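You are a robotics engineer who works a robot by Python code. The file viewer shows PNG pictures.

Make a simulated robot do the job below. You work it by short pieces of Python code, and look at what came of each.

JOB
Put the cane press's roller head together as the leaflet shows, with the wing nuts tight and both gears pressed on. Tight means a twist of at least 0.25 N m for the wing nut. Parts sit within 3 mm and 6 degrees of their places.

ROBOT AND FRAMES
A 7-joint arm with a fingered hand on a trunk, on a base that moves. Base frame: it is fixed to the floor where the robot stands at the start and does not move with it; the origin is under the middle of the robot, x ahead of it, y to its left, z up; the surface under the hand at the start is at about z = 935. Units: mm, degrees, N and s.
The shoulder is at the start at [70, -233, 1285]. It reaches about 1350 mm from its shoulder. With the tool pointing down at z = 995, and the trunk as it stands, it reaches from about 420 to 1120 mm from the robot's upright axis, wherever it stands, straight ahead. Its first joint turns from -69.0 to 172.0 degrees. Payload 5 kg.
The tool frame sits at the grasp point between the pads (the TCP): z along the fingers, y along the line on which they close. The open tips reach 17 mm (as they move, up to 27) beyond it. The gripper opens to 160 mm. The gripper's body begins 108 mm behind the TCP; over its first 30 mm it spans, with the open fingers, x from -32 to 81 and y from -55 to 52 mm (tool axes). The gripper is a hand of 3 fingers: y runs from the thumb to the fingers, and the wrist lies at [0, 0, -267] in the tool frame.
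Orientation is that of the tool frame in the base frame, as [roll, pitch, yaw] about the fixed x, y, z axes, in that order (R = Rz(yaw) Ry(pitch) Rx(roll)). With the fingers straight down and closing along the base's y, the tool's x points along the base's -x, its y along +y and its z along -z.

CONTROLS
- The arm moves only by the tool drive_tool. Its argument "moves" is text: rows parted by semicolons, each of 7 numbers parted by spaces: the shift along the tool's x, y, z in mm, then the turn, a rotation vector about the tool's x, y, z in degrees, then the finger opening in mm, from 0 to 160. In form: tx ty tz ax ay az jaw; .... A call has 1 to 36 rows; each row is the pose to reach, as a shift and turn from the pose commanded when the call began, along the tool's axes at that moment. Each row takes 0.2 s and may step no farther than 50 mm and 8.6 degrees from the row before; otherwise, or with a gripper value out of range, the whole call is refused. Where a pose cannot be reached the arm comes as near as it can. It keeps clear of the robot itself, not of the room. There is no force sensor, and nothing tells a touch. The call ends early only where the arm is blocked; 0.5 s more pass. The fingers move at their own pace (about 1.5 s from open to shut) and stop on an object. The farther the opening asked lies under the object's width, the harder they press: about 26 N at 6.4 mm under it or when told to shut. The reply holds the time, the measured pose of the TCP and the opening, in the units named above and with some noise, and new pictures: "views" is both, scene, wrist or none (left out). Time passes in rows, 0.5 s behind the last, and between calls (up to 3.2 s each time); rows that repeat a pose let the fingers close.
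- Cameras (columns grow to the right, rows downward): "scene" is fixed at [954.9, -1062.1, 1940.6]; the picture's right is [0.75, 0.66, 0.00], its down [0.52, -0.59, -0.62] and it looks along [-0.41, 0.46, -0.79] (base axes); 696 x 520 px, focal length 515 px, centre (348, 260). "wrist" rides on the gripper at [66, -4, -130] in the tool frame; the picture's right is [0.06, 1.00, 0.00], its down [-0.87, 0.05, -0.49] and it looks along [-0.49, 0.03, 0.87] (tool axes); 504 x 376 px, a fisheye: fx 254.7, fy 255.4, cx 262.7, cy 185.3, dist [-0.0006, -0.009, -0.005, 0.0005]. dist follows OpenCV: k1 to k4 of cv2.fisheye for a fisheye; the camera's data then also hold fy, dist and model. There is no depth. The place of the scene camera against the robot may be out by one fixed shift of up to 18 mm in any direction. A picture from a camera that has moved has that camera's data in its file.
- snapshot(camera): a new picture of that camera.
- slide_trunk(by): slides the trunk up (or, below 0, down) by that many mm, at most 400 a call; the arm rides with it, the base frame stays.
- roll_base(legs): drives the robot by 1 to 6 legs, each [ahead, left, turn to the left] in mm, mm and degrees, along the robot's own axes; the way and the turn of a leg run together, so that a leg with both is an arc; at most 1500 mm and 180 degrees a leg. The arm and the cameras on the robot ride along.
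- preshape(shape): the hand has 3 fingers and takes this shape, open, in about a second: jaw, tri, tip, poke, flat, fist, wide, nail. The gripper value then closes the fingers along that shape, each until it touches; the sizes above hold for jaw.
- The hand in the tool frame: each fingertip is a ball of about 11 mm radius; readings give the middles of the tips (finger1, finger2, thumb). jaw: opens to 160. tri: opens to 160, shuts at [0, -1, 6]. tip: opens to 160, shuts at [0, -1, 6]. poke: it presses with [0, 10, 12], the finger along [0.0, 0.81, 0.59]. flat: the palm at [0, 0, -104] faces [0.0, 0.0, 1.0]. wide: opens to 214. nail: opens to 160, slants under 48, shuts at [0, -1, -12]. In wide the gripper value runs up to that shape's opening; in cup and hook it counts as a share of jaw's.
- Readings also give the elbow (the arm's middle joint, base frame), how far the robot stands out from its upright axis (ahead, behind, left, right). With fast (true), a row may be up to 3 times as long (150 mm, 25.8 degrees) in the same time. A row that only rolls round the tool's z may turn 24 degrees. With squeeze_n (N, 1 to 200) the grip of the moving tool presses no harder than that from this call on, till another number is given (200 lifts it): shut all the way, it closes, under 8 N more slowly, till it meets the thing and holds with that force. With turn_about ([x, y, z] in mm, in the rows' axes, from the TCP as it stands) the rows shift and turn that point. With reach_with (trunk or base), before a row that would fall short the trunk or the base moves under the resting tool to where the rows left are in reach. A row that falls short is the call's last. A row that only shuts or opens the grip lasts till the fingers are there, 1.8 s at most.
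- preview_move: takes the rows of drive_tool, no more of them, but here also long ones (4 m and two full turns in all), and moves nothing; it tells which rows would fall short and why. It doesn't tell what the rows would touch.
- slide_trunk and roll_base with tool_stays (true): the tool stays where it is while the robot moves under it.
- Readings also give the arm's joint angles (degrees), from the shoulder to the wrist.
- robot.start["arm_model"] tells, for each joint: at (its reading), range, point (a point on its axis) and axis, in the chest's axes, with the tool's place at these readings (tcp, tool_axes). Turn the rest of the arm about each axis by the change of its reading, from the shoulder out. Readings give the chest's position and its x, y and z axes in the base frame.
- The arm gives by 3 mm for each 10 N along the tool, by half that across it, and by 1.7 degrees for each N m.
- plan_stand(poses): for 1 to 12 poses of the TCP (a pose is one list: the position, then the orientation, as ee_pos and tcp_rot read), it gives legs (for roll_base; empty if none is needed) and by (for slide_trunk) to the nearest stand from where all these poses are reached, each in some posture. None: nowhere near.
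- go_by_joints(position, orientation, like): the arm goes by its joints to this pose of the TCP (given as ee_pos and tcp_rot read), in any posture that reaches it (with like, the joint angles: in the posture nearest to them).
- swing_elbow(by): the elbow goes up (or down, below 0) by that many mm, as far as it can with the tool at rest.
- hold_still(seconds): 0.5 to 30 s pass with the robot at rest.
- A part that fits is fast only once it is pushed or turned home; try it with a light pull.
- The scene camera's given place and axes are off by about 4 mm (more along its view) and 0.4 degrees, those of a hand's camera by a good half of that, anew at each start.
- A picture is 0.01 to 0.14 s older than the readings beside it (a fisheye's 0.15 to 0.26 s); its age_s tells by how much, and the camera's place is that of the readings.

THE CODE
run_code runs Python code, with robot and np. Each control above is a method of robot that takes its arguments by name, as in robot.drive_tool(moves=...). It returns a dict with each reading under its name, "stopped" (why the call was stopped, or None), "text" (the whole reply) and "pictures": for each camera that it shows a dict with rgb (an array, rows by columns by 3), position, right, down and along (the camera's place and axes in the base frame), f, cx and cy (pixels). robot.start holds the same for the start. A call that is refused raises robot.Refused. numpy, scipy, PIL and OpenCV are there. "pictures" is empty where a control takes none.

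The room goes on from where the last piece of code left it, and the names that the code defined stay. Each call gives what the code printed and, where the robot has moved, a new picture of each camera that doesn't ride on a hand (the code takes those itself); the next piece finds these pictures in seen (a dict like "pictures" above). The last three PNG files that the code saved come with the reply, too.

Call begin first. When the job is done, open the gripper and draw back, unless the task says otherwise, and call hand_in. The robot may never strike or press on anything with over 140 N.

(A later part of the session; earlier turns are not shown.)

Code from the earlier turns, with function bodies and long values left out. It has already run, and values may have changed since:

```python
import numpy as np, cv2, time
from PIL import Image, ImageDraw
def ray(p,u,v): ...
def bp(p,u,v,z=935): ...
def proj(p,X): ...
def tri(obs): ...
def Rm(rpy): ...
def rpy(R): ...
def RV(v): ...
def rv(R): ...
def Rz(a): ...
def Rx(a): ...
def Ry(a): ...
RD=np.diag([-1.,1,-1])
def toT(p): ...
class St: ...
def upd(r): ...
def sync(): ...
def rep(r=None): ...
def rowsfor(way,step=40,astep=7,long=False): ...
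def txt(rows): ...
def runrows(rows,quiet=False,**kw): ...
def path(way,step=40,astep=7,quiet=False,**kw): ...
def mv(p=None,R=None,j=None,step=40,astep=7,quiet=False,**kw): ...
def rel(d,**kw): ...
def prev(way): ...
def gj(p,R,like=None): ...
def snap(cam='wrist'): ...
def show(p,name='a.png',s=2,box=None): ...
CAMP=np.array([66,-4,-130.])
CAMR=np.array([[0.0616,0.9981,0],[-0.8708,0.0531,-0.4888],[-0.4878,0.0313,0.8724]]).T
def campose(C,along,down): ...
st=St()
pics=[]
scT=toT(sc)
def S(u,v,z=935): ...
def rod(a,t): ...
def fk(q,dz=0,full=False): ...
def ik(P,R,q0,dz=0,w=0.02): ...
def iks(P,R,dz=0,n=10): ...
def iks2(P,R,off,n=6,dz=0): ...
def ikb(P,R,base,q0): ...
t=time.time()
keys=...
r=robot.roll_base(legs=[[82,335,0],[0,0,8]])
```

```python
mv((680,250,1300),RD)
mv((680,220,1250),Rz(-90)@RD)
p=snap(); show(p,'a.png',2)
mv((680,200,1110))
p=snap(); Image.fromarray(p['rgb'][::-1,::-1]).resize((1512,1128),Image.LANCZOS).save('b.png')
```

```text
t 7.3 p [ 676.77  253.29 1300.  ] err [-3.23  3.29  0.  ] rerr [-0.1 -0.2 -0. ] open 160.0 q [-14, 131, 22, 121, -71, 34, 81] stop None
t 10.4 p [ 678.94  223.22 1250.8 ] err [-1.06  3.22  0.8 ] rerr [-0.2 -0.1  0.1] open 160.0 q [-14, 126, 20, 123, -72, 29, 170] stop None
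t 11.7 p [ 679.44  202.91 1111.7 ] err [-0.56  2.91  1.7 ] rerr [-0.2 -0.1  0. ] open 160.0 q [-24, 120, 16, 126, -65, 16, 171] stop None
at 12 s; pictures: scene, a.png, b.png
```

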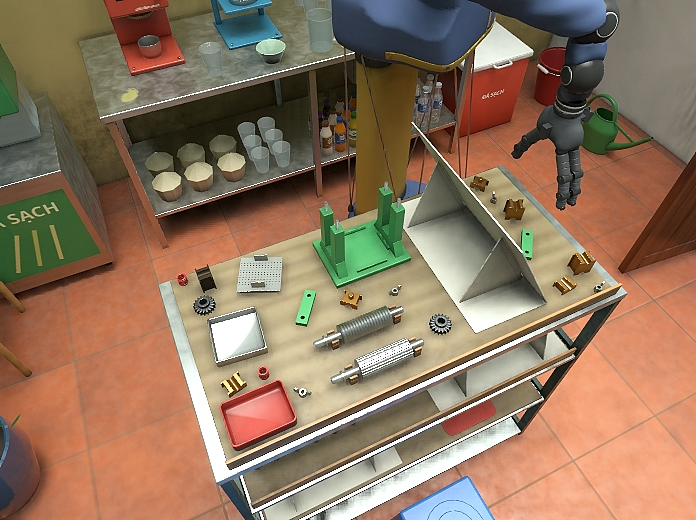

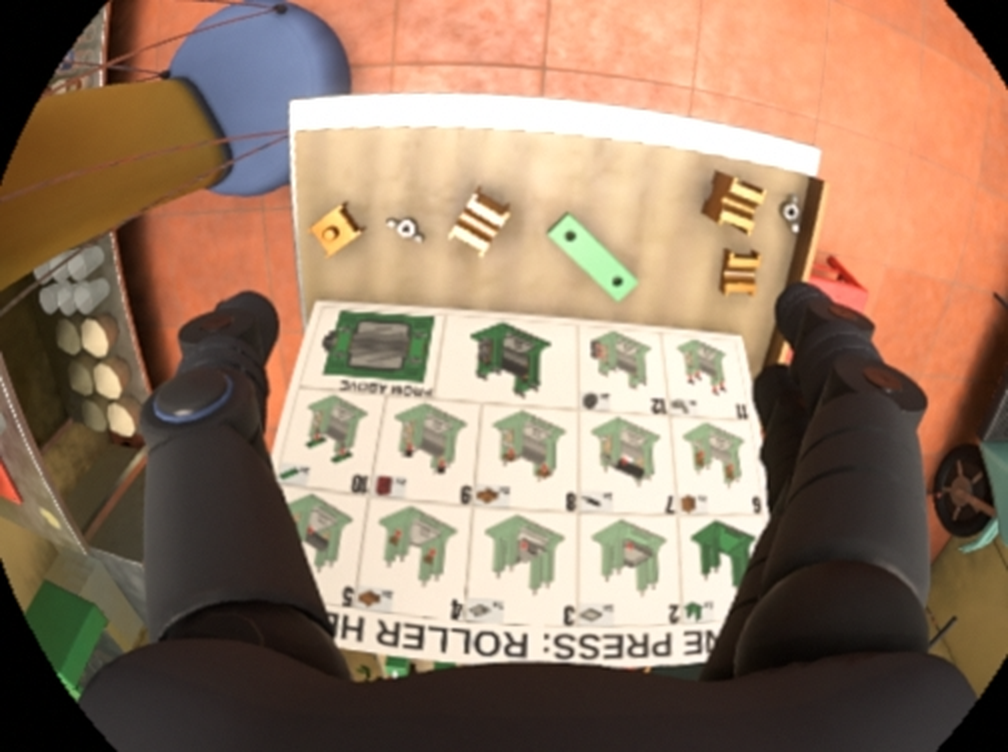

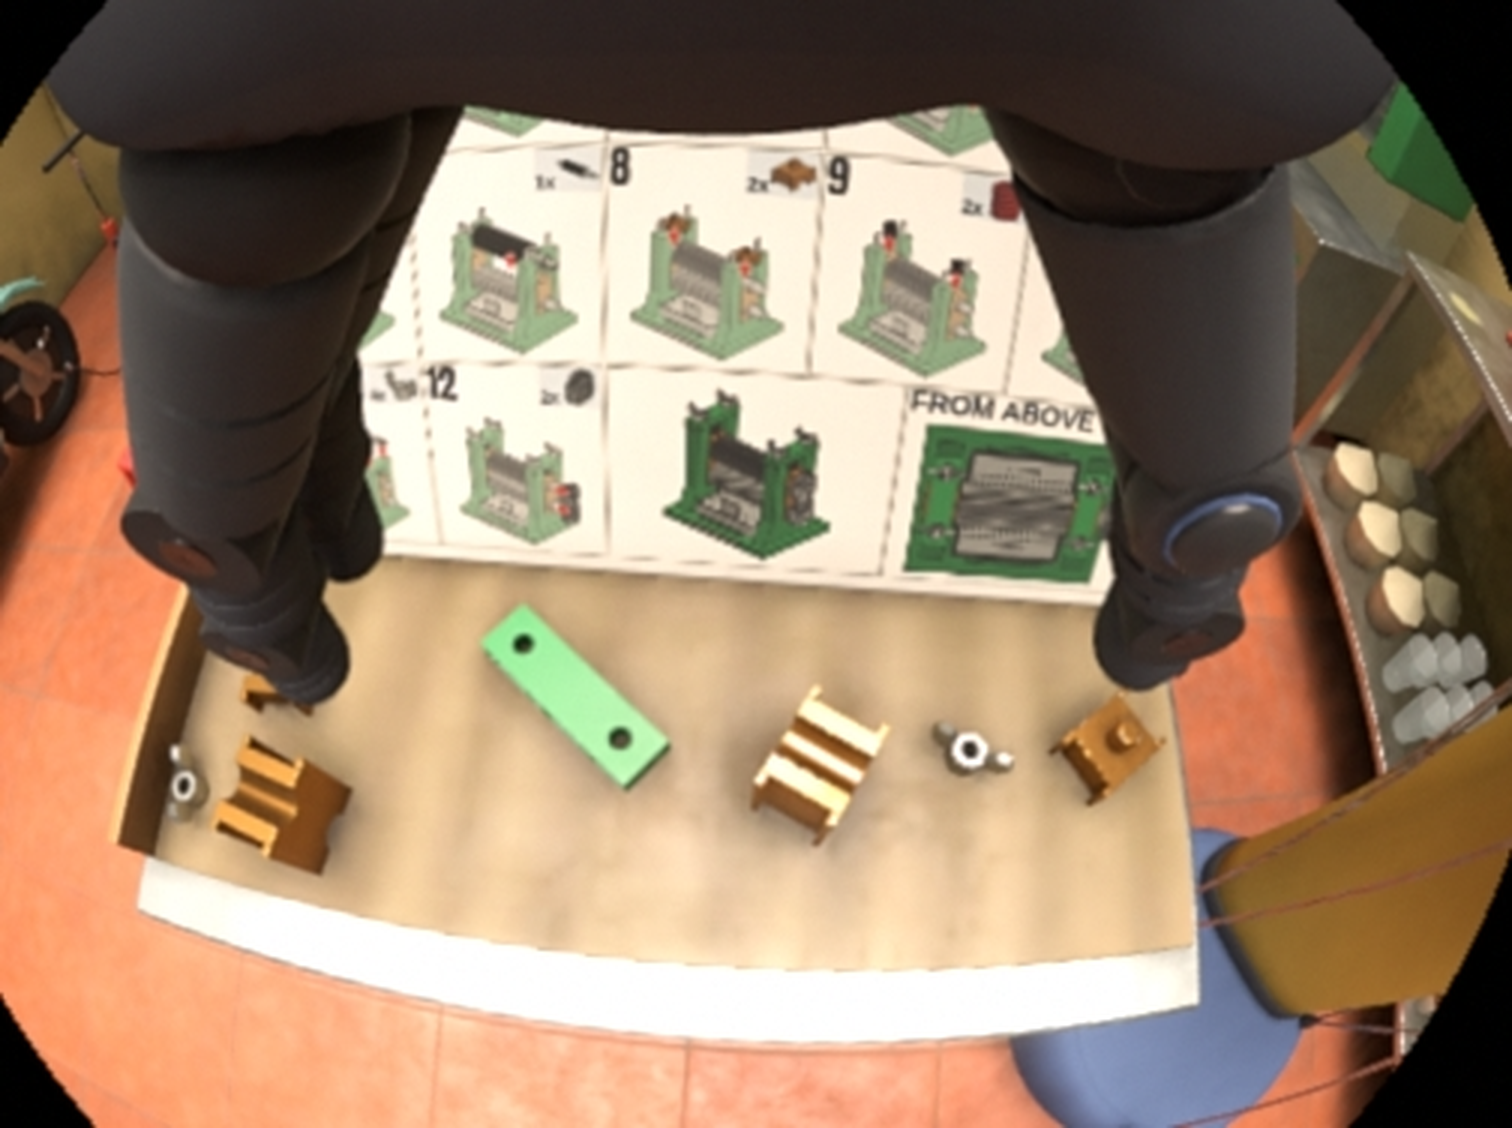

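```python
p1,p2=pics[0],pics[1]
def u2(u,v): return ((u+.5)/2-.5,(v+.5)/2-.5)
def f3(u,v): return (503-((u+.5)/3-.5),375-((v+.5)/3-.5))
for a,b in [((572,500),(620,168)),((654,404),(441,384)),((466,493),(838,177)),((592,401),(580,386))]:
    print(tri([(p1,*u2(*a)),(p2,*f3(*b))]))
print(bp(p2,*f3(390,556)),bp(p2,*f3(1090,603)),bp(p1,*u2(316,301)),bp(p1,*u2(742,336)))
for uv in [(293,99),(820,148)]: print(bp(p1,*u2(*uv)))
for uv in [(1198,1003),(139,910)]: print(bp(p2,*f3(*uv)))
print(tri([(p1,*u2(293,99)),(p2,*f3(1198,1003))]))
print(tri([(p1,*u2(820,148)),(p2,*f3(139,910))]))
print(bp(scT,150+785/3,110+37/3,1230),bp(scT,150+785/3,110+37/3,1260))
```

```text
(array([ 729.77,   13.61, 1091.92]), [array([ 0.1, -0. ]), array([-0.1,  0. ])])
(array([ 801.28,   65.19, 1026.2 ]), [array([ 1.1, -0.7]), array([-1.5,  1. ])])
(array([ 648.19,   17.33, 1093.29]), [array([0.5, 0.1]), array([-0.7, -0.1])])
(array([ 748.24,   55.08, 1012.45]), [array([-0.2,  0.1]), array([ 0.3, -0.1])])
[852.09  96.87 935.  ] [506.   101.59 935.  ] [481.3  104.24 935.  ] [912.39  92.14 935.  ]
[469.71 301.05 935.  ]
[955.57 295.7  935.  ]
[467.25 296.18 935.  ]
[952.2  297.53 935.  ]
(array([470.25, 298.43, 938.04]), [array([-0.4,  1.4]), array([ 0.6, -1.9])])
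(array([960.4 , 297.09, 926.54]), [array([-0.1, -0.7]), array([0.1, 0.9])])
[ 504.55  -58.67 1230.  ] [ 538.18  -81.05 1260.  ]
at 12 s; pictures: none, as the robot has not moved
```

```python
def rect(p,O,ex,ey,w,h,s):
    xs,ys=np.meshgrid(np.arange(int(w*s))/s,np.arange(int(h*s))/s)
    X=np.array(O,float)+xs[...,None]*np.array(ex,float)+ys[...,None]*np.array(ey,float)
    uv=proj(p,X).astype(np.float32)
    return cv2.remap(p['rgb'],uv[...,0],uv[...,1],cv2.INTER_CUBIC)
LU=np.array([0,-.475,.88])
L={}
for ri,(b,z) in enumerate([(58,1112),(98,1038),(116,1008)]):
    cols=[815,690,565] if ri%2==0 else [565,690,815]
    if ri==0: mv((815,150,1120),quiet=True)
    for a in cols:
        mv((a,b,z),quiet=True); robot.hold_still(seconds=0.5)
        L[ri,a]=snap()
rep()
mv((700,200,1100))
for ri,(s0) in enumerate([275,190,100]):
    ims=[rect(L[ri,a],np.array([a+95,100,935])+LU*s0,(-1,0,0),-LU,190,105,3.4) for a in [815,690,565]]
    Image.fromarray(np.hstack(ims)).save('r%d.png'%ri)
```

```text
t 31.7 p [ 563.98  118.38 1009.4 ] err [-1.02  2.38  1.4 ] rerr [-0.1 -0.1  0. ] open 160.0 q [-4, 106, -10, 138, -69, 0, 169] stop None
t 34.3 p [ 698.4   205.01 1101.6 ] err [-1.6   5.01  1.6 ] rerr [-0.2 -0.1  0. ] open 160.0 q [-26, 121, 16, 123, -64, 15, 169] stop None
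at 34 s; pictures: scene, r0.png, r1.png, r2.png
```

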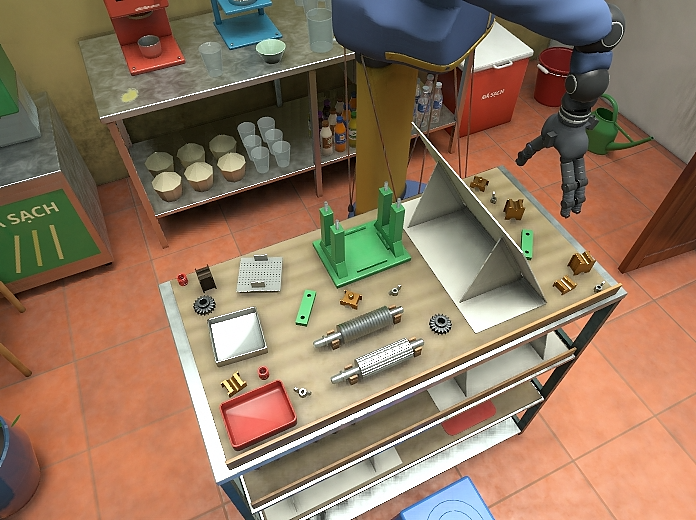

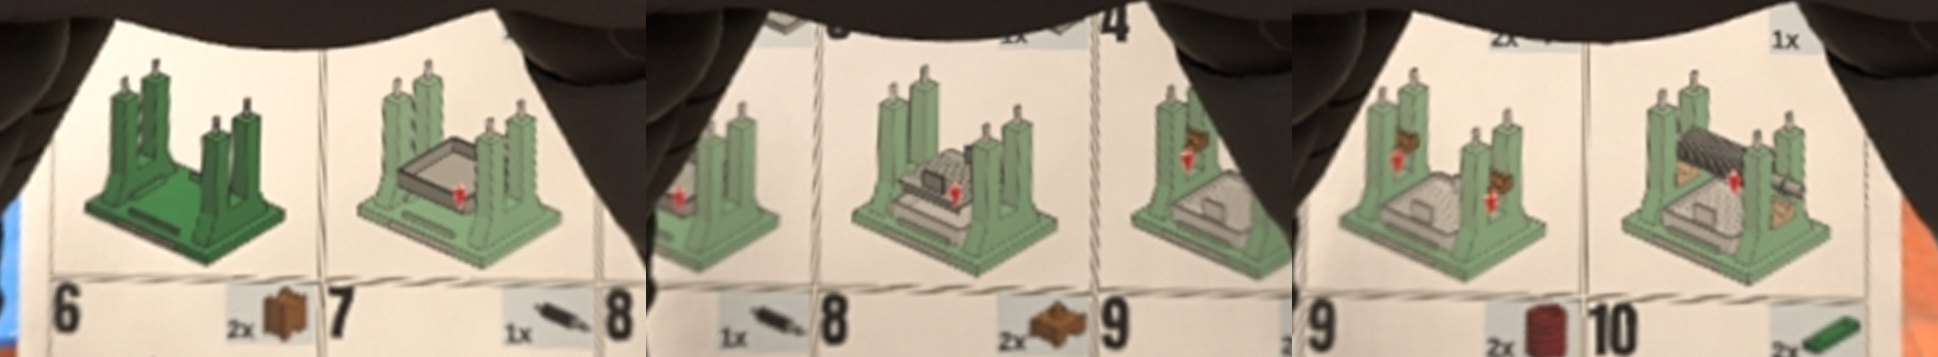

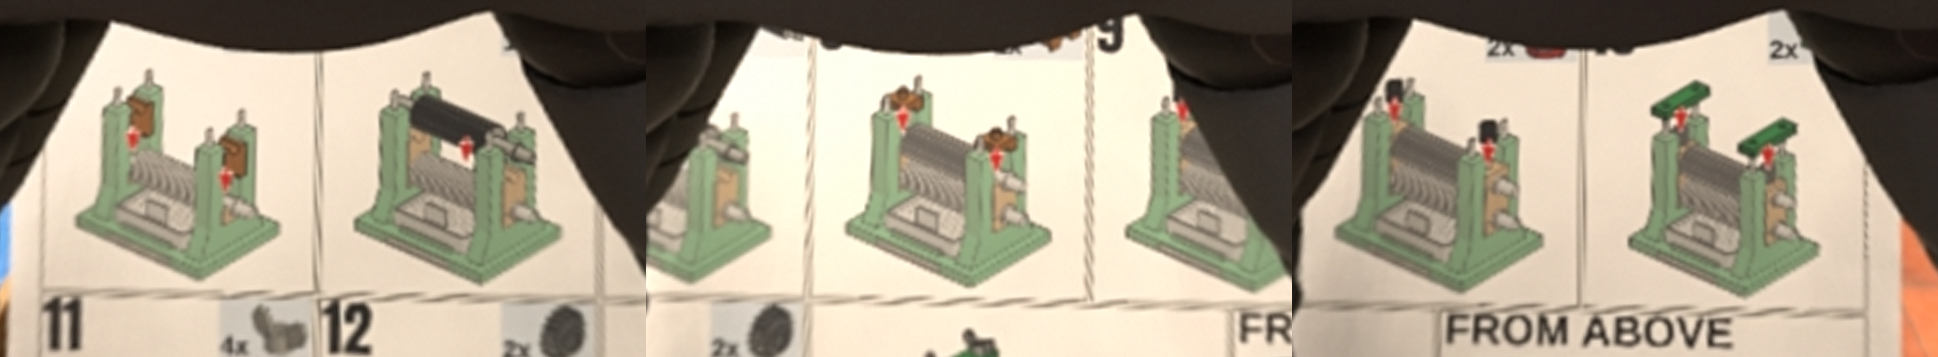

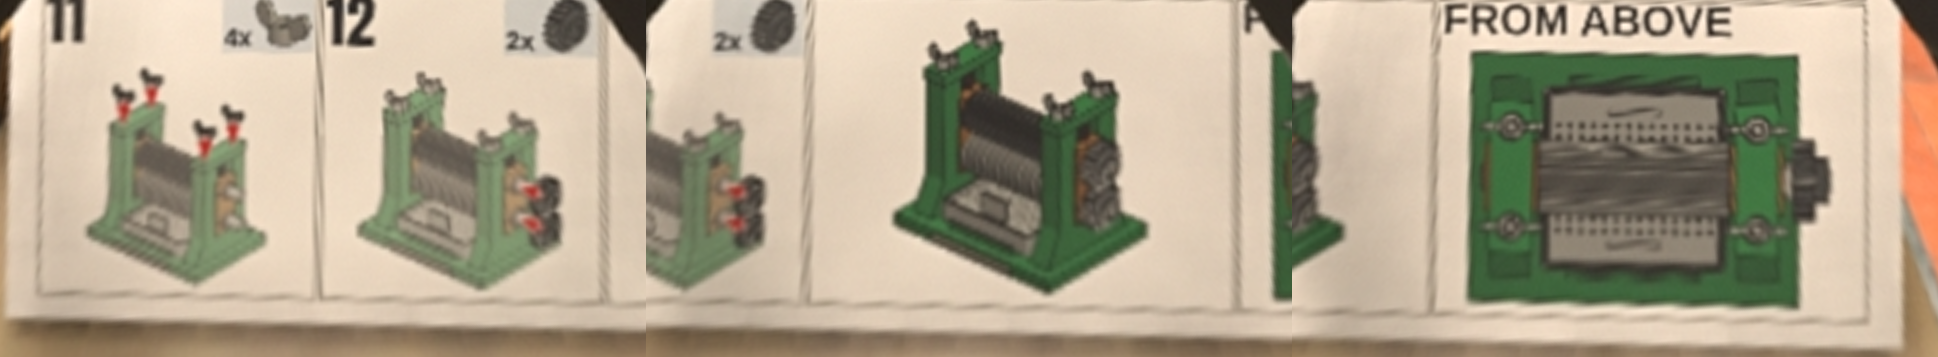

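```python
mv((815,150,1160),quiet=True)
for a in [815,690,565]:
    mv((a,35,1155),quiet=True); robot.hold_still(seconds=0.5)
    L[3,a]=snap()
mv((680,120,1290))
ims=[rect(L[3,a],np.array([a+95,100,935])+LU*290,(-1,0,0),-LU,190,115,3.4) for a in [815,690,565]]
Image.fromarray(np.hstack(ims)).save('r0.png')
ims=[rect(L[2,690],np.array([690+45,100,935])+LU*100,(-1,0,0),-LU,110,100,7),rect(L[2,565],np.array([565+60,100,935])+LU*100,(-1,0,0),-LU,135,100,7)]
Image.fromarray(np.hstack(ims)).save('r1.png')
ims=[rect(L[0,565],np.array([565+5,100,935])+LU*270,(-1,0,0),-LU,80,85,7),rect(L[1,815],np.array([815+85,100,935])+LU*185,(-1,0,0),-LU,165,85,7)]
Image.fromarray(np.hstack(ims)).save('r2.png')
```

```text
t 43.6 p [ 678.07  120.95 1293.3 ] err [-1.93  0.95  3.3 ] rerr [-0.1 -0.   0.1] open 160.0 q [2, 129, 1, 121, -71, 34, 158] stop None
at 44 s; pictures: scene, r0.png, r1.png, r2.png
```

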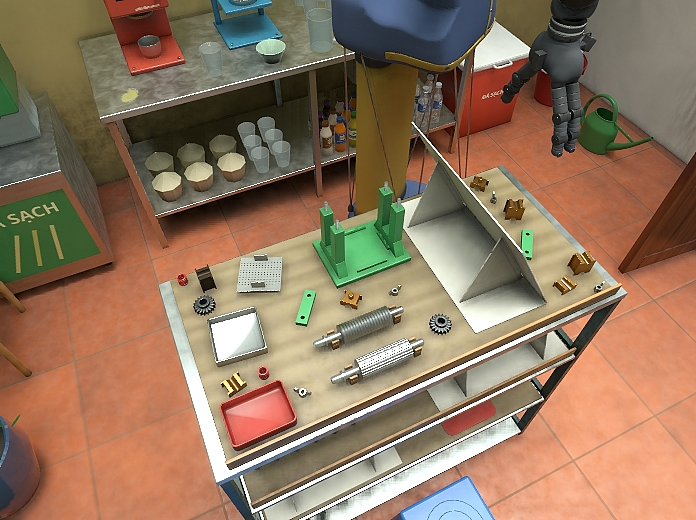

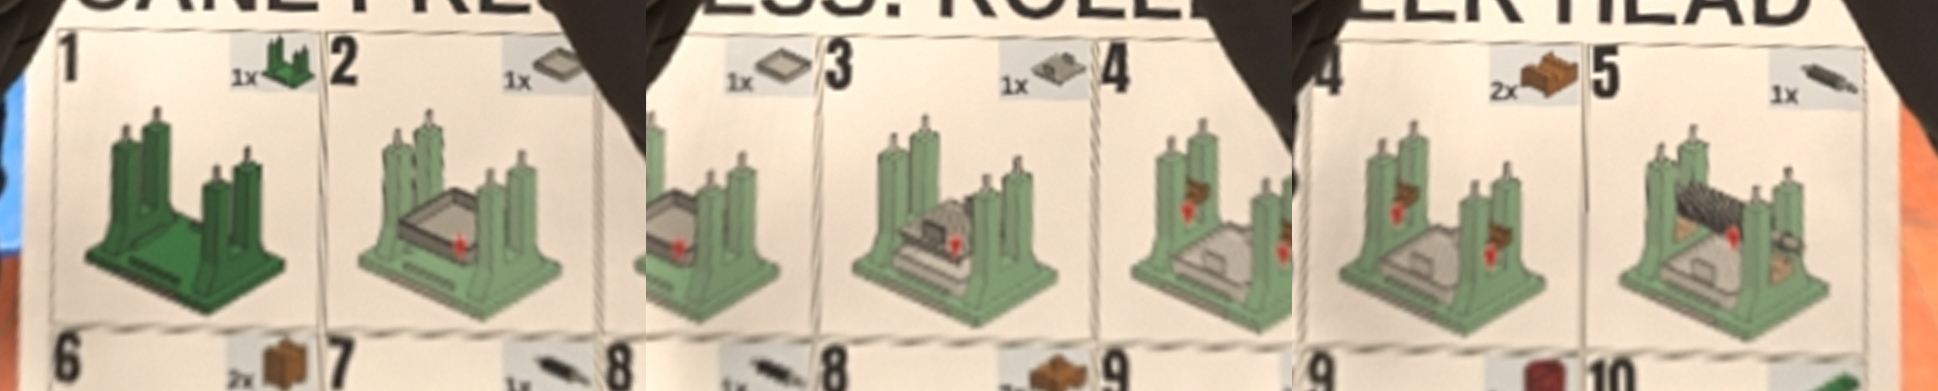

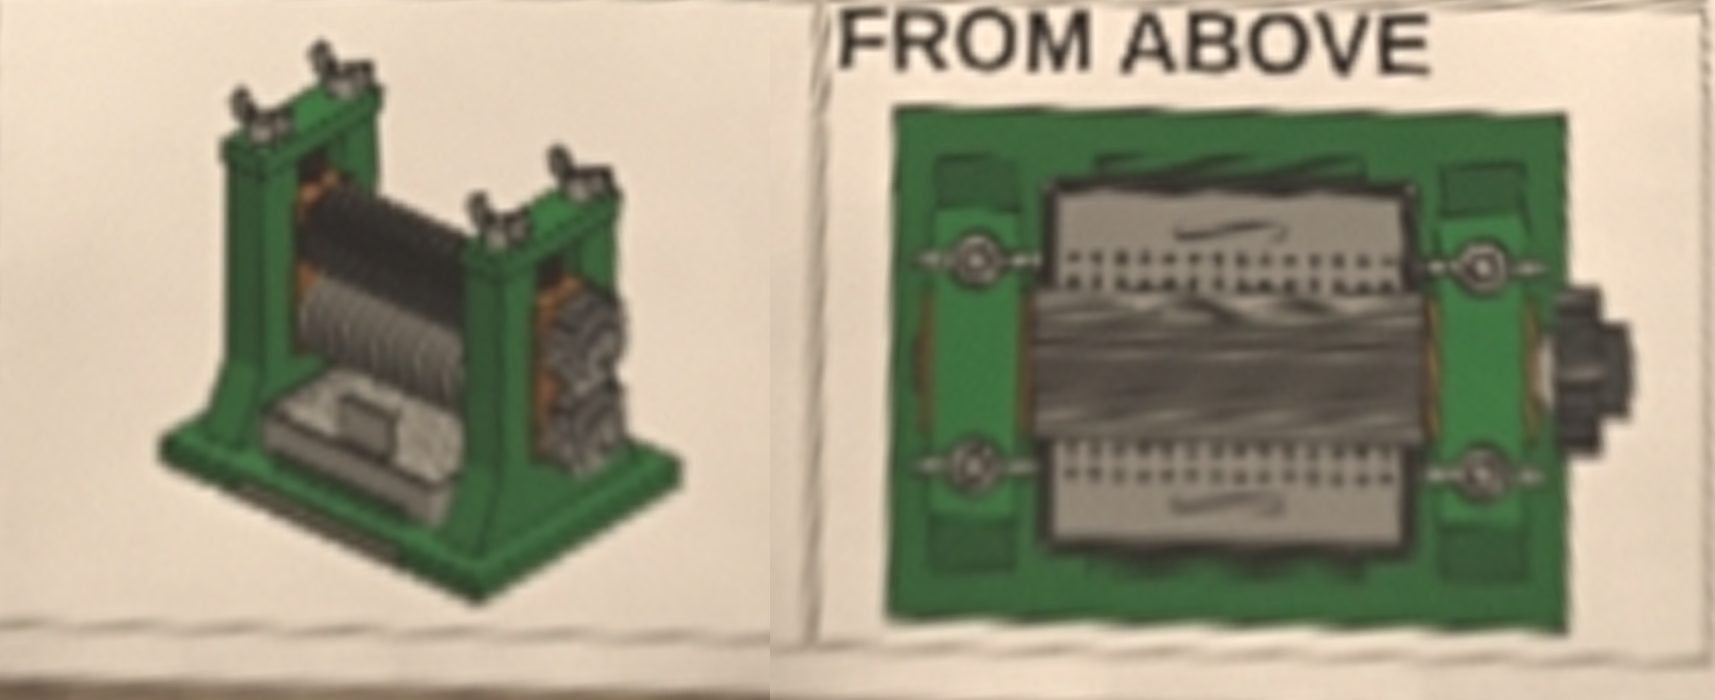

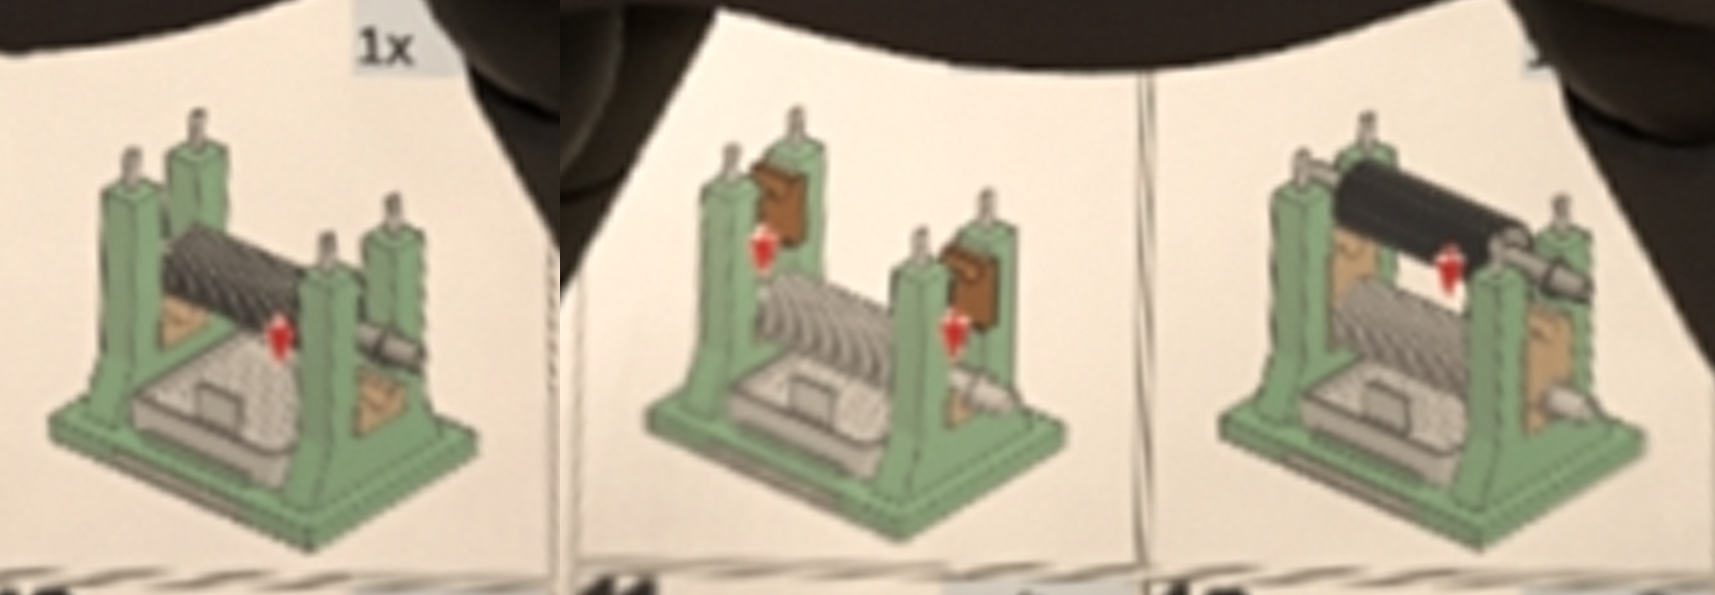

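```python
mv((680,120,1310),RD,quiet=True)
path([((660,-200,1310),None,None),((660,-215,1190),None,None)])
def look(p=None,R=None,**k):
    if p is not None or R is not None: mv(p,R,quiet=True,**k)
    robot.hold_still(seconds=0.5); return snap()
F1=look(); show(F1,'a.png',2.5)
F2=look((560,-215,1170)); show(F2,'b.png',2.5)
F3=look((470,-215,1130)); show(F3,'c.png',2.5); rep()
```

```text
t 49.8 p [ 657.78 -211.98 1192.2 ] err [-2.22  3.02  2.2 ] rerr [0.  0.3 0. ] open 160.0 q [28, 129, -48, 110, -65, 27, 32] stop None
t 53.7 p [ 465.95 -211.12 1134.  ] err [-4.05  3.88  4.  ] rerr [ 0.  -0.   0.1] open 160.0 q [43, 141, -68, 131, -58, 18, 34] stop None
at 54 s; pictures: scene, a.png, b.png, c.png
```

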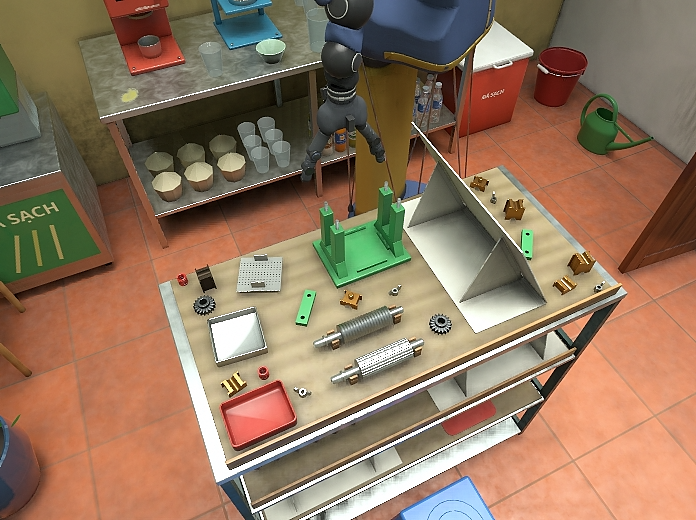

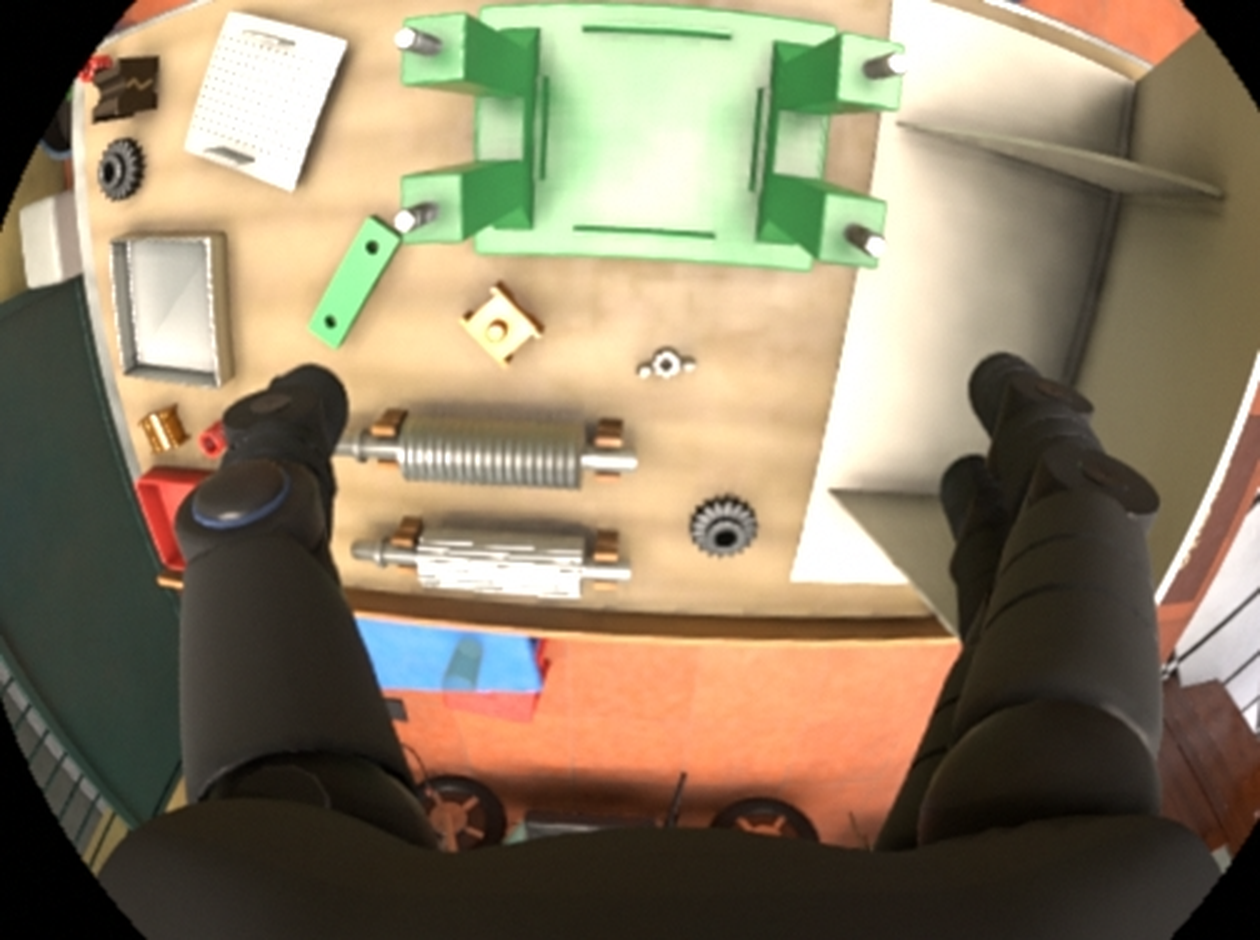

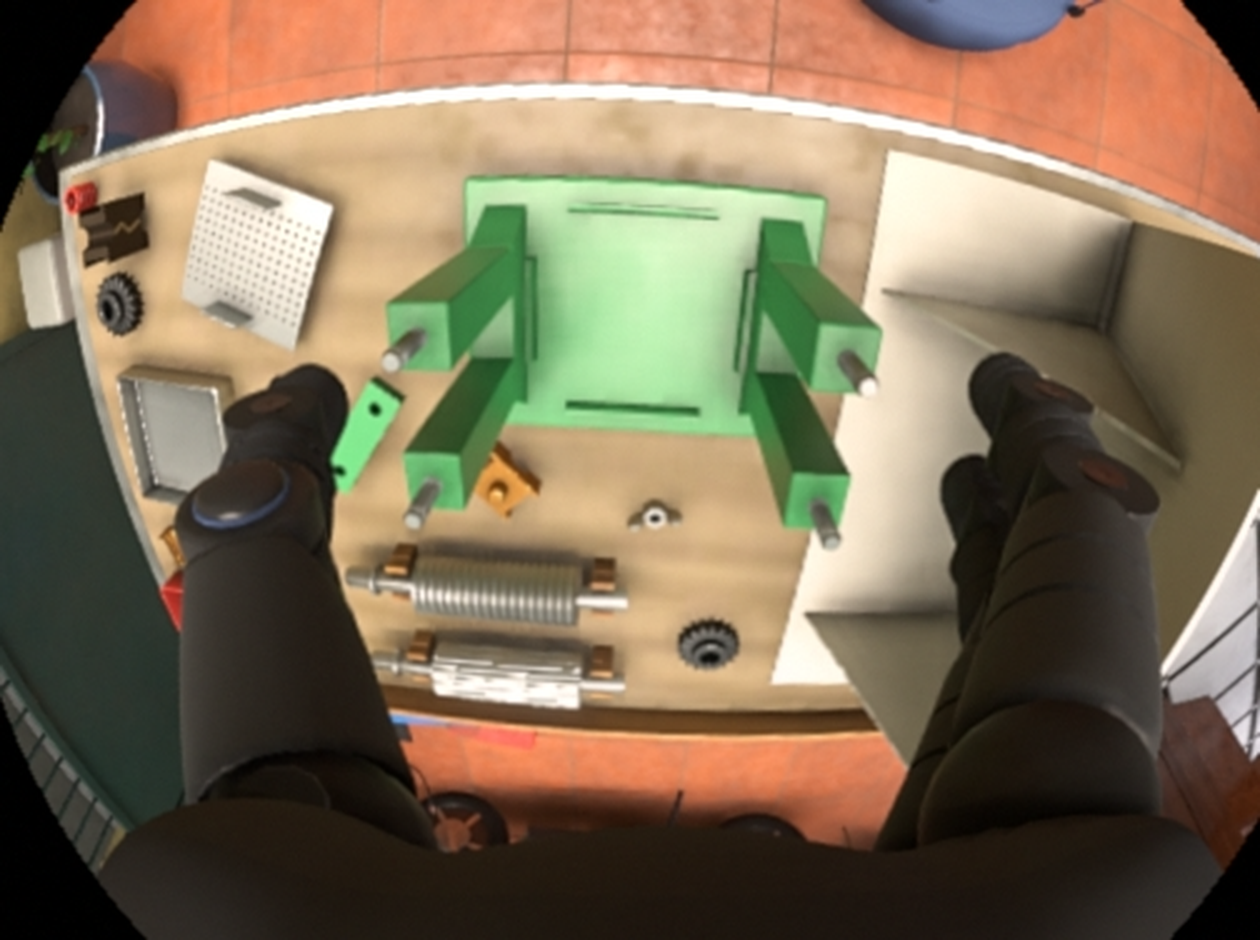

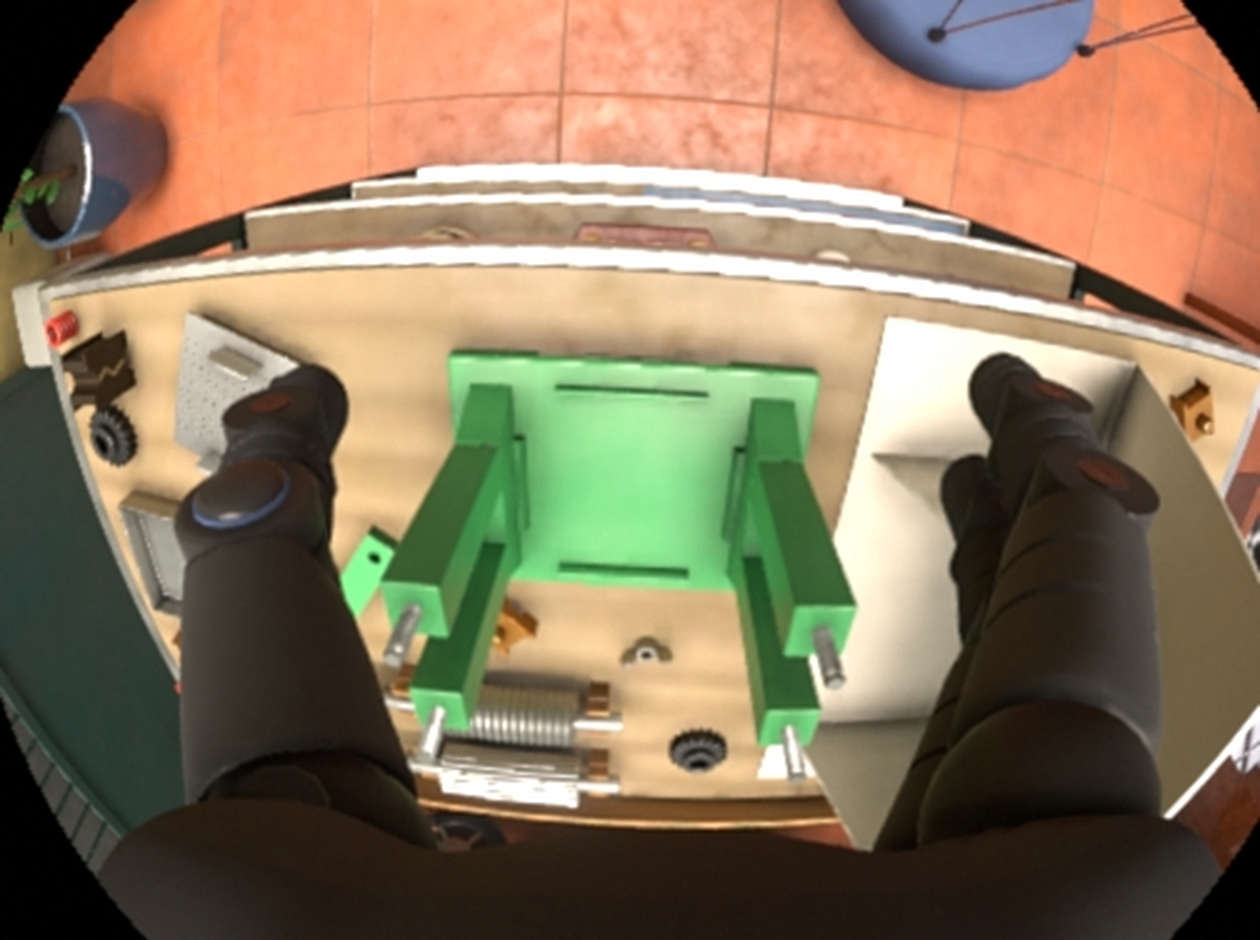

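```python
def hold(s=0.5):
    r=robot.hold_still(seconds=s); upd(r); return r
def look(p=None,R=None,**k):
    if p is not None or R is not None: mv(p,R,quiet=True,**k)
    hold(); return snap()
for i in range(4):
    p=look(); print(st.p,rv(st.R@RD.T),p['position'],st.R.T@(p['position']-st.p),st.R.T@p['along'],st.R.T@p['right'])
print(robot.snapshot(camera='wrist').keys())
C=[]
mv((560,-260,1170),quiet=True)
for P,y in [((640,-330,1150),0),((690,-330,1140),45),((680,-290,1150),90),((640,-300,1150),135),((640,-300,1150),175),((700,-330,1150),-45),((680,-330,1150),-90)]:
    if y==-45: mv(None,Rz(60)@RD,quiet=True)
    C.append(look(P,Rz(y)@RD)); rep()
Image.fromarray(np.vstack([np.hstack([c['rgb'] for c in C[:4]]),np.hstack([c['rgb'] for c in C[4:]+[C[0]]])])).save('a.png')
```

```text
[ 465.78 -210.97 1134.5 ] [-0.   0.1  0.1] [ 401.54 -216.13 1264.5 ] [  64.48   -5.05 -129.89] [-0.49  0.03  0.87] [ 0.06  1.   -0.  ]
[ 465.82 -211.06 1134.5 ] [-0.   0.1  0.1] [ 401.54 -216.13 1264.5 ] [  64.52   -4.95 -129.89] [-0.49  0.03  0.87] [ 0.06  1.   -0.  ]
[ 465.82 -211.06 1134.5 ] [-0.   0.1  0.1] [ 401.54 -216.13 1264.5 ] [  64.52   -4.95 -129.89] [-0.49  0.03  0.87] [ 0.06  1.   -0.  ]
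[ 465.82 -211.06 1134.5 ] [-0.   0.1  0.1] [ 401.54 -216.13 1264.5 ] [  64.52   -4.95 -129.89] [-0.49  0.03  0.87] [ 0.06  1.   -0.  ]
dict_keys(['stopped', 'text', 'taken', 'pictures'])
t 58.8 p [ 639.84 -328.85 1151.6 ] err [-0.16  1.15  1.6 ] rerr [0.  0.1 0. ] open 160.0 q [31, 129, -61, 102, -61, 27, 21] stop None
t 61.1 p [ 688.93 -327.73 1141.8 ] err [-1.07  2.27  1.8 ] rerr [-0.21  0.21 -0.2 ] open 160.0 q [20, 128, -57, 97, -54, 31, -21] stop None
t 63.4 p [ 679.35 -287.48 1151.  ] err [-0.65  2.52  1.  ] rerr [ 0.  -0.1  0.2] open 160.0 q [14, 133, -56, 103, -45, 32, -59] stop None
t 65.8 p [ 637.96 -297.68 1152.4 ] err [-2.04  2.32  2.4 ] rerr [-0.07  0.07 -0.  ] open 160.0 q [11, 138, -63, 107, -34, 33, -101] stop None
t 68.4 p [ 639.96 -297.02 1151.2 ] err [-0.04  2.98  1.2 ] rerr [-0.09  0.11  0.  ] open 160.0 q [4, 141, -65, 108, -24, 35, -138] stop None
t 76.2 p [ 698.14 -327.07 1151.8 ] err [-1.86  2.93  1.8 ] rerr [-0.21  0.07 -0.1 ] open 160.0 q [31, 122, -55, 94, -69, 26, 63] stop None
t 78.5 p [ 679.1  -328.22 1151.6 ] err [-0.9   1.78  1.6 ] rerr [-0.2  0.1  0.2] open 160.0 q [34, 124, -57, 96, -70, 24, 108] stop None
at 78 s; pictures: scene
```

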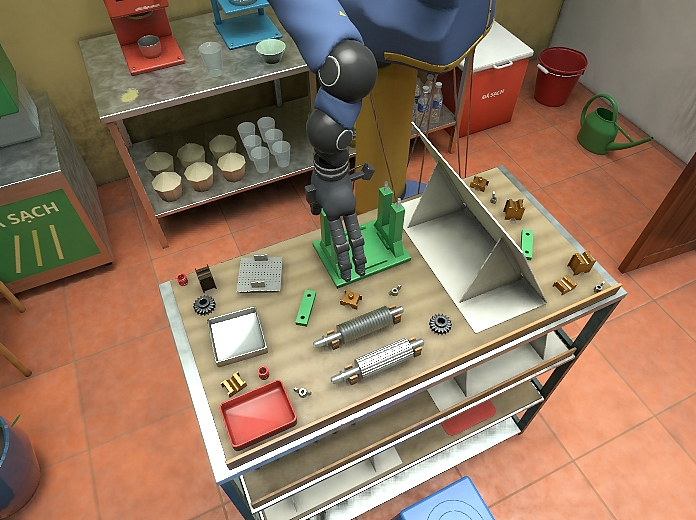

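```python
for p in pics[-14:]:
    Rc=np.stack([p['right'],p['down'],p['along']],1)
    print(p['id'],p['tR'].T@(p['position']-p['tp']),p['cR'].T@(p['position']-p['cp']),rv(p['tR'].T@Rc@CAMR.T),p['position']-p['tp']-p['tR']@CAMP,p['age_s'])
Image.fromarray(np.vstack([np.hstack([c['rgb'] for c in C[:2]]),np.hstack([c['rgb'] for c in C[2:4]])])).resize((1512,1128),Image.LANCZOS).save('a.png')
```

```text
14 [  64.45   -4.51 -129.86] [  65.98   -1.49 -132.4 ] [ 0.09 -0.34  0.01] [ 1.55 -0.51 -0.14] 0.219
15 [  66.95   -4.51 -130.87] [  69.17   -1.03 -135.2 ] [-0.04 -0.29 -0.17] [-0.95 -0.51  0.87] 0.226
16 [  64.61   -4.98 -130.5 ] [  68.65   -1.21 -134.5 ] [-0.11 -0.12  0.01] [ 1.39 -0.98  0.5 ] 0.219
17 [  64.48   -5.05 -129.89] [  68.46   -1.13 -134.5 ] [-0.11 -0.21  0.01] [ 1.52 -1.04 -0.11] 0.227
18 [  64.52   -4.95 -129.89] [  68.46   -1.13 -134.5 ] [-0.11 -0.21  0.01] [ 1.48 -0.95 -0.11] 0.235
19 [  64.52   -4.95 -129.89] [  68.46   -1.13 -134.5 ] [-0.11 -0.22  0.01] [ 1.48 -0.95 -0.11] 0.209
20 [  64.52   -4.95 -129.89] [  68.46   -1.13 -134.5 ] [-0.11 -0.21  0.01] [ 1.48 -0.95 -0.11] 0.217
21 [  66.64   -5.45 -130.28] [  66.57   -4.3  -132.  ] [-0.02 -0.13 -0.11] [-0.64 -1.45  0.29] 0.217
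22 [  67.15   -4.47 -130.75] [  65.63   -1.88 -132.9 ] [ 0.15 -0.3  -0.02] [-0.48 -1.14  0.76] 0.24
23 [  64.81   -5.4  -130.69] [  62.28   -4.75 -131.7 ] [-0.01 -0.18  0.04] [1.4  1.19 0.69] 0.231
24 [  66.61   -4.07 -129.21] [  63.53   -4.49 -131.6 ] [ 0.01 -0.16 -0.11] [ 0.48 -0.38 -0.79] 0.221
25 [  64.96   -3.77 -129.02] [  64.89   -6.96 -130.1 ] [ 0.11 -0.15 -0.06] [-1.05 -0.14 -0.98] 0.226
26 [  63.93   -4.63 -129.  ] [  67.55   -3.31 -130.7 ] [-0.23 -0.11 -0.02] [ 1.01 -1.92 -1.  ] 0.21
27 [  65.48   -3.82 -129.92] [  67.71   -4.72 -131.3 ] [-0.02 -0.12 -0.13] [ 0.18 -0.52 -0.08] 0.234
at 78 s; pictures: a.png
```

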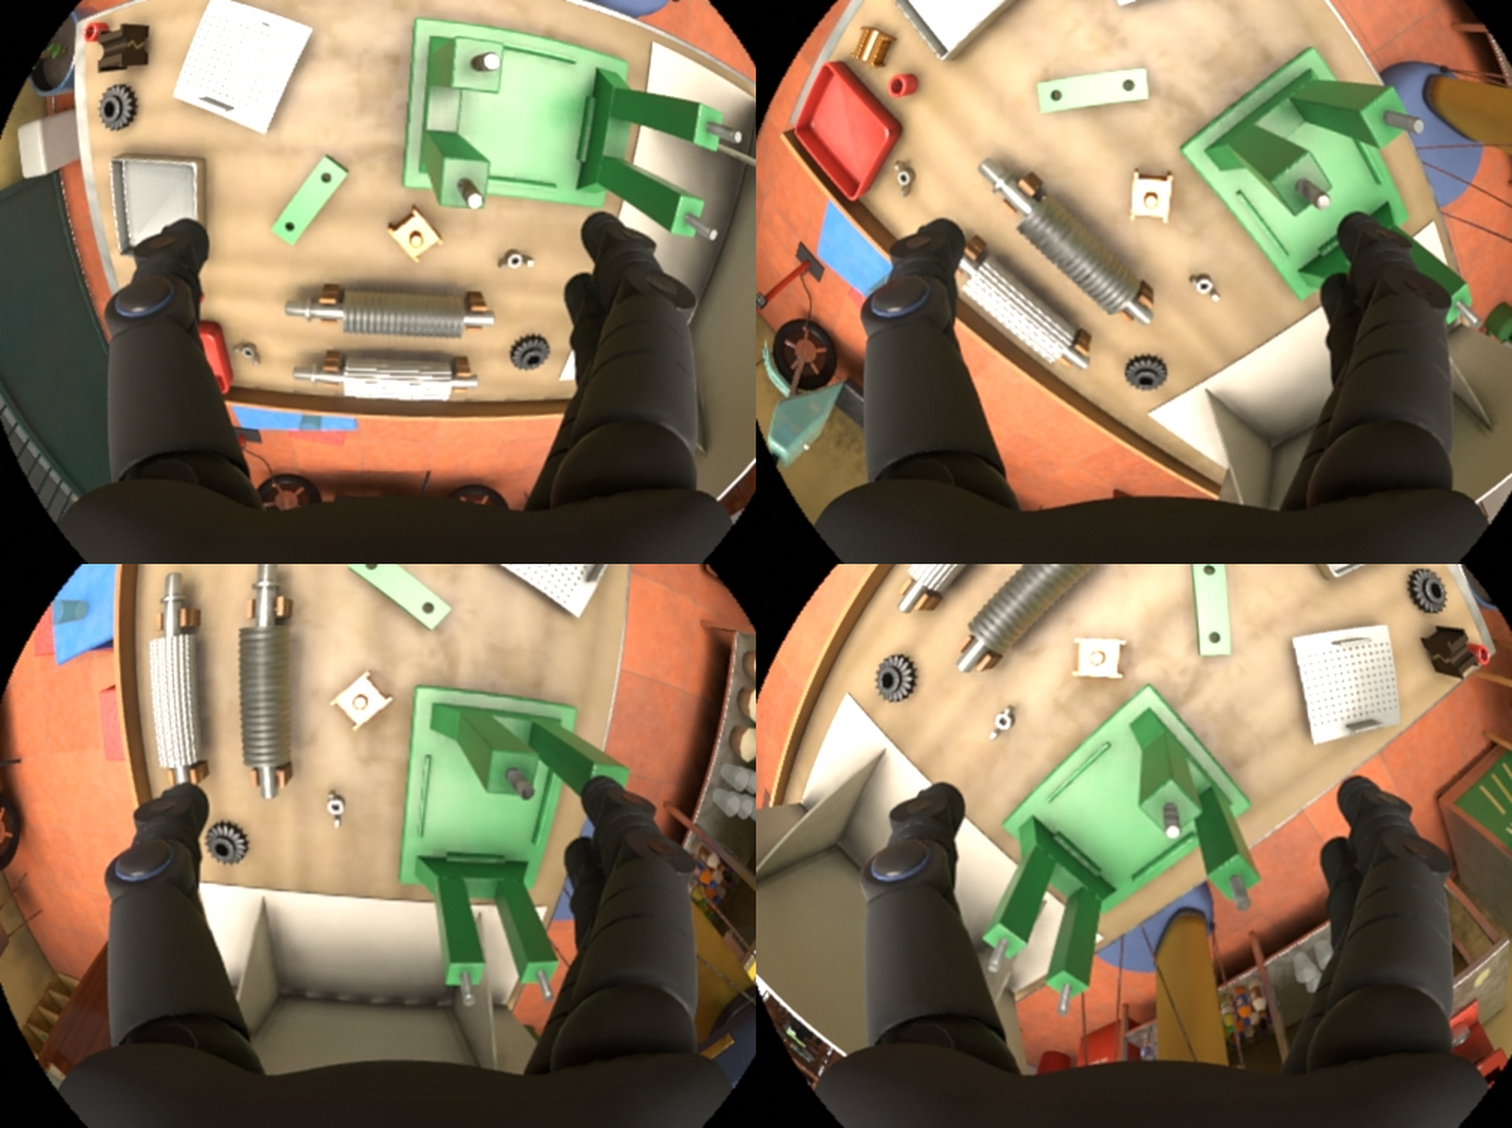

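```python
def uS(u,v,s): return ((u+.5)/s-.5,(v+.5)/s-.5)
def T3(*obs,s=2.5):
    X,res=tri([(p,*uS(u,v,s)) for p,u,v in obs]); print(X,[r.tolist() for r in res]); return X
T3((F1,406,40),(F2,394,360),(F3,395,657))
T3((F1,405,220),(F2,414,519),(F3,424,757))
T3((F1,899,64),(F2,868,387),(F3,834,682))
T3((F1,876,244),(F2,830,541),(F3,797,777))
print('post corners')
T3((F1,402,18),(F2,388,303),(F3,383,581))
T3((F1,466,14),(F2,450,301),(F3,441,587))
T3((F1,464,85),(F2,448,371),(F3,448,637))
T3((F1,402,177),(F2,406,453),(F3,413,686))
T3((F1,463,172),(F2,462,454),(F3,463,695))
T3((F1,465,241),(F2,465,510),(F3,469,730))
T3((F1,841,33),(F2,820,324),(F3,794,605))
T3((F1,904,46),(F2,879,329),(F3,856,606))
T3((F1,826,193),(F2,790,473),(F3,766,710))
T3((F1,886,203),(F2,849,476),(F3,819,709))
print('base')
T3((F1,483,7),(F2,466,180),(F3,450,358))
T3((F1,836,29),(F2,825,197),(F3,819,376))
print('holes')
T3((F1,372,247),(F2,375,409),(F3,375,558))
T3((F1,666,365),(F2,654,517),(F3,646,655))
```

```text
[ 560.59 -295.74 1124.16] [[0.7, -0.4], [-0.3, 0.7], [-0.3, -0.3]]
[ 620.33 -295.97 1125.04] [[0.1, -0.1], [-0.5, 0.1], [0.3, -0.0]]
[ 560.2  -145.1  1125.16] [[-0.4, -0.3], [-0.6, 0.4], [0.9, -0.1]]
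[ 619.9  -145.43 1125.13] [[-0.3, -0.2], [-0.2, 0.3], [0.4, -0.1]]
post corners
[ 548.12 -306.69 1099.97] [[1.4, -0.1], [-0.3, 0.3], [-1.0, -0.0]]
[ 548.45 -283.8  1098.84] [[0.9, -0.6], [-0.5, 1.1], [-0.4, -0.6]]
[ 574.76 -285.12 1097.81] [[-0.7, -0.6], [0.9, 1.0], [-0.2, -0.5]]
[ 607.99 -306.5  1098.4 ] [[1.1, 0.1], [-0.2, -0.2], [-0.7, 0.2]]
[ 606.75 -282.94 1100.2 ] [[0.7, -0.2], [-0.5, 0.4], [-0.1, -0.2]]
[ 632.03 -283.61 1099.86] [[-0.5, -0.1], [0.0, 0.1], [0.3, -0.0]]
[ 548.56 -157.12 1098.71] [[0.0, -0.1], [-1.1, 0.2], [1.0, -0.0]]
[ 548.34 -134.26 1098.87] [[-0.3, -0.4], [0.0, 0.7], [0.3, -0.3]]
[ 607.47 -157.54 1099.05] [[-0.6, -0.2], [0.2, 0.3], [0.3, -0.1]]
[ 607.68 -134.21 1098.75] [[-0.1, -0.2], [-0.5, 0.4], [0.5, -0.1]]
base
[ 516.57 -318.06  957.44] [[-0.0, -0.2], [0.2, 0.3], [-0.2, -0.1]]
[ 516.29 -121.55  953.  ] [[0.1, -0.6], [-0.2, 1.2], [0.1, -0.7]]
holes
[ 659.39 -388.03  953.23] [[0.4, -0.0], [0.0, 0.0], [-0.3, 0.1]]
[ 731.31 -202.74  950.96] [[0.2, -0.2], [-0.2, 0.5], [-0.0, -0.2]]
at 78 s; pictures: none, as the robot has not moved
```

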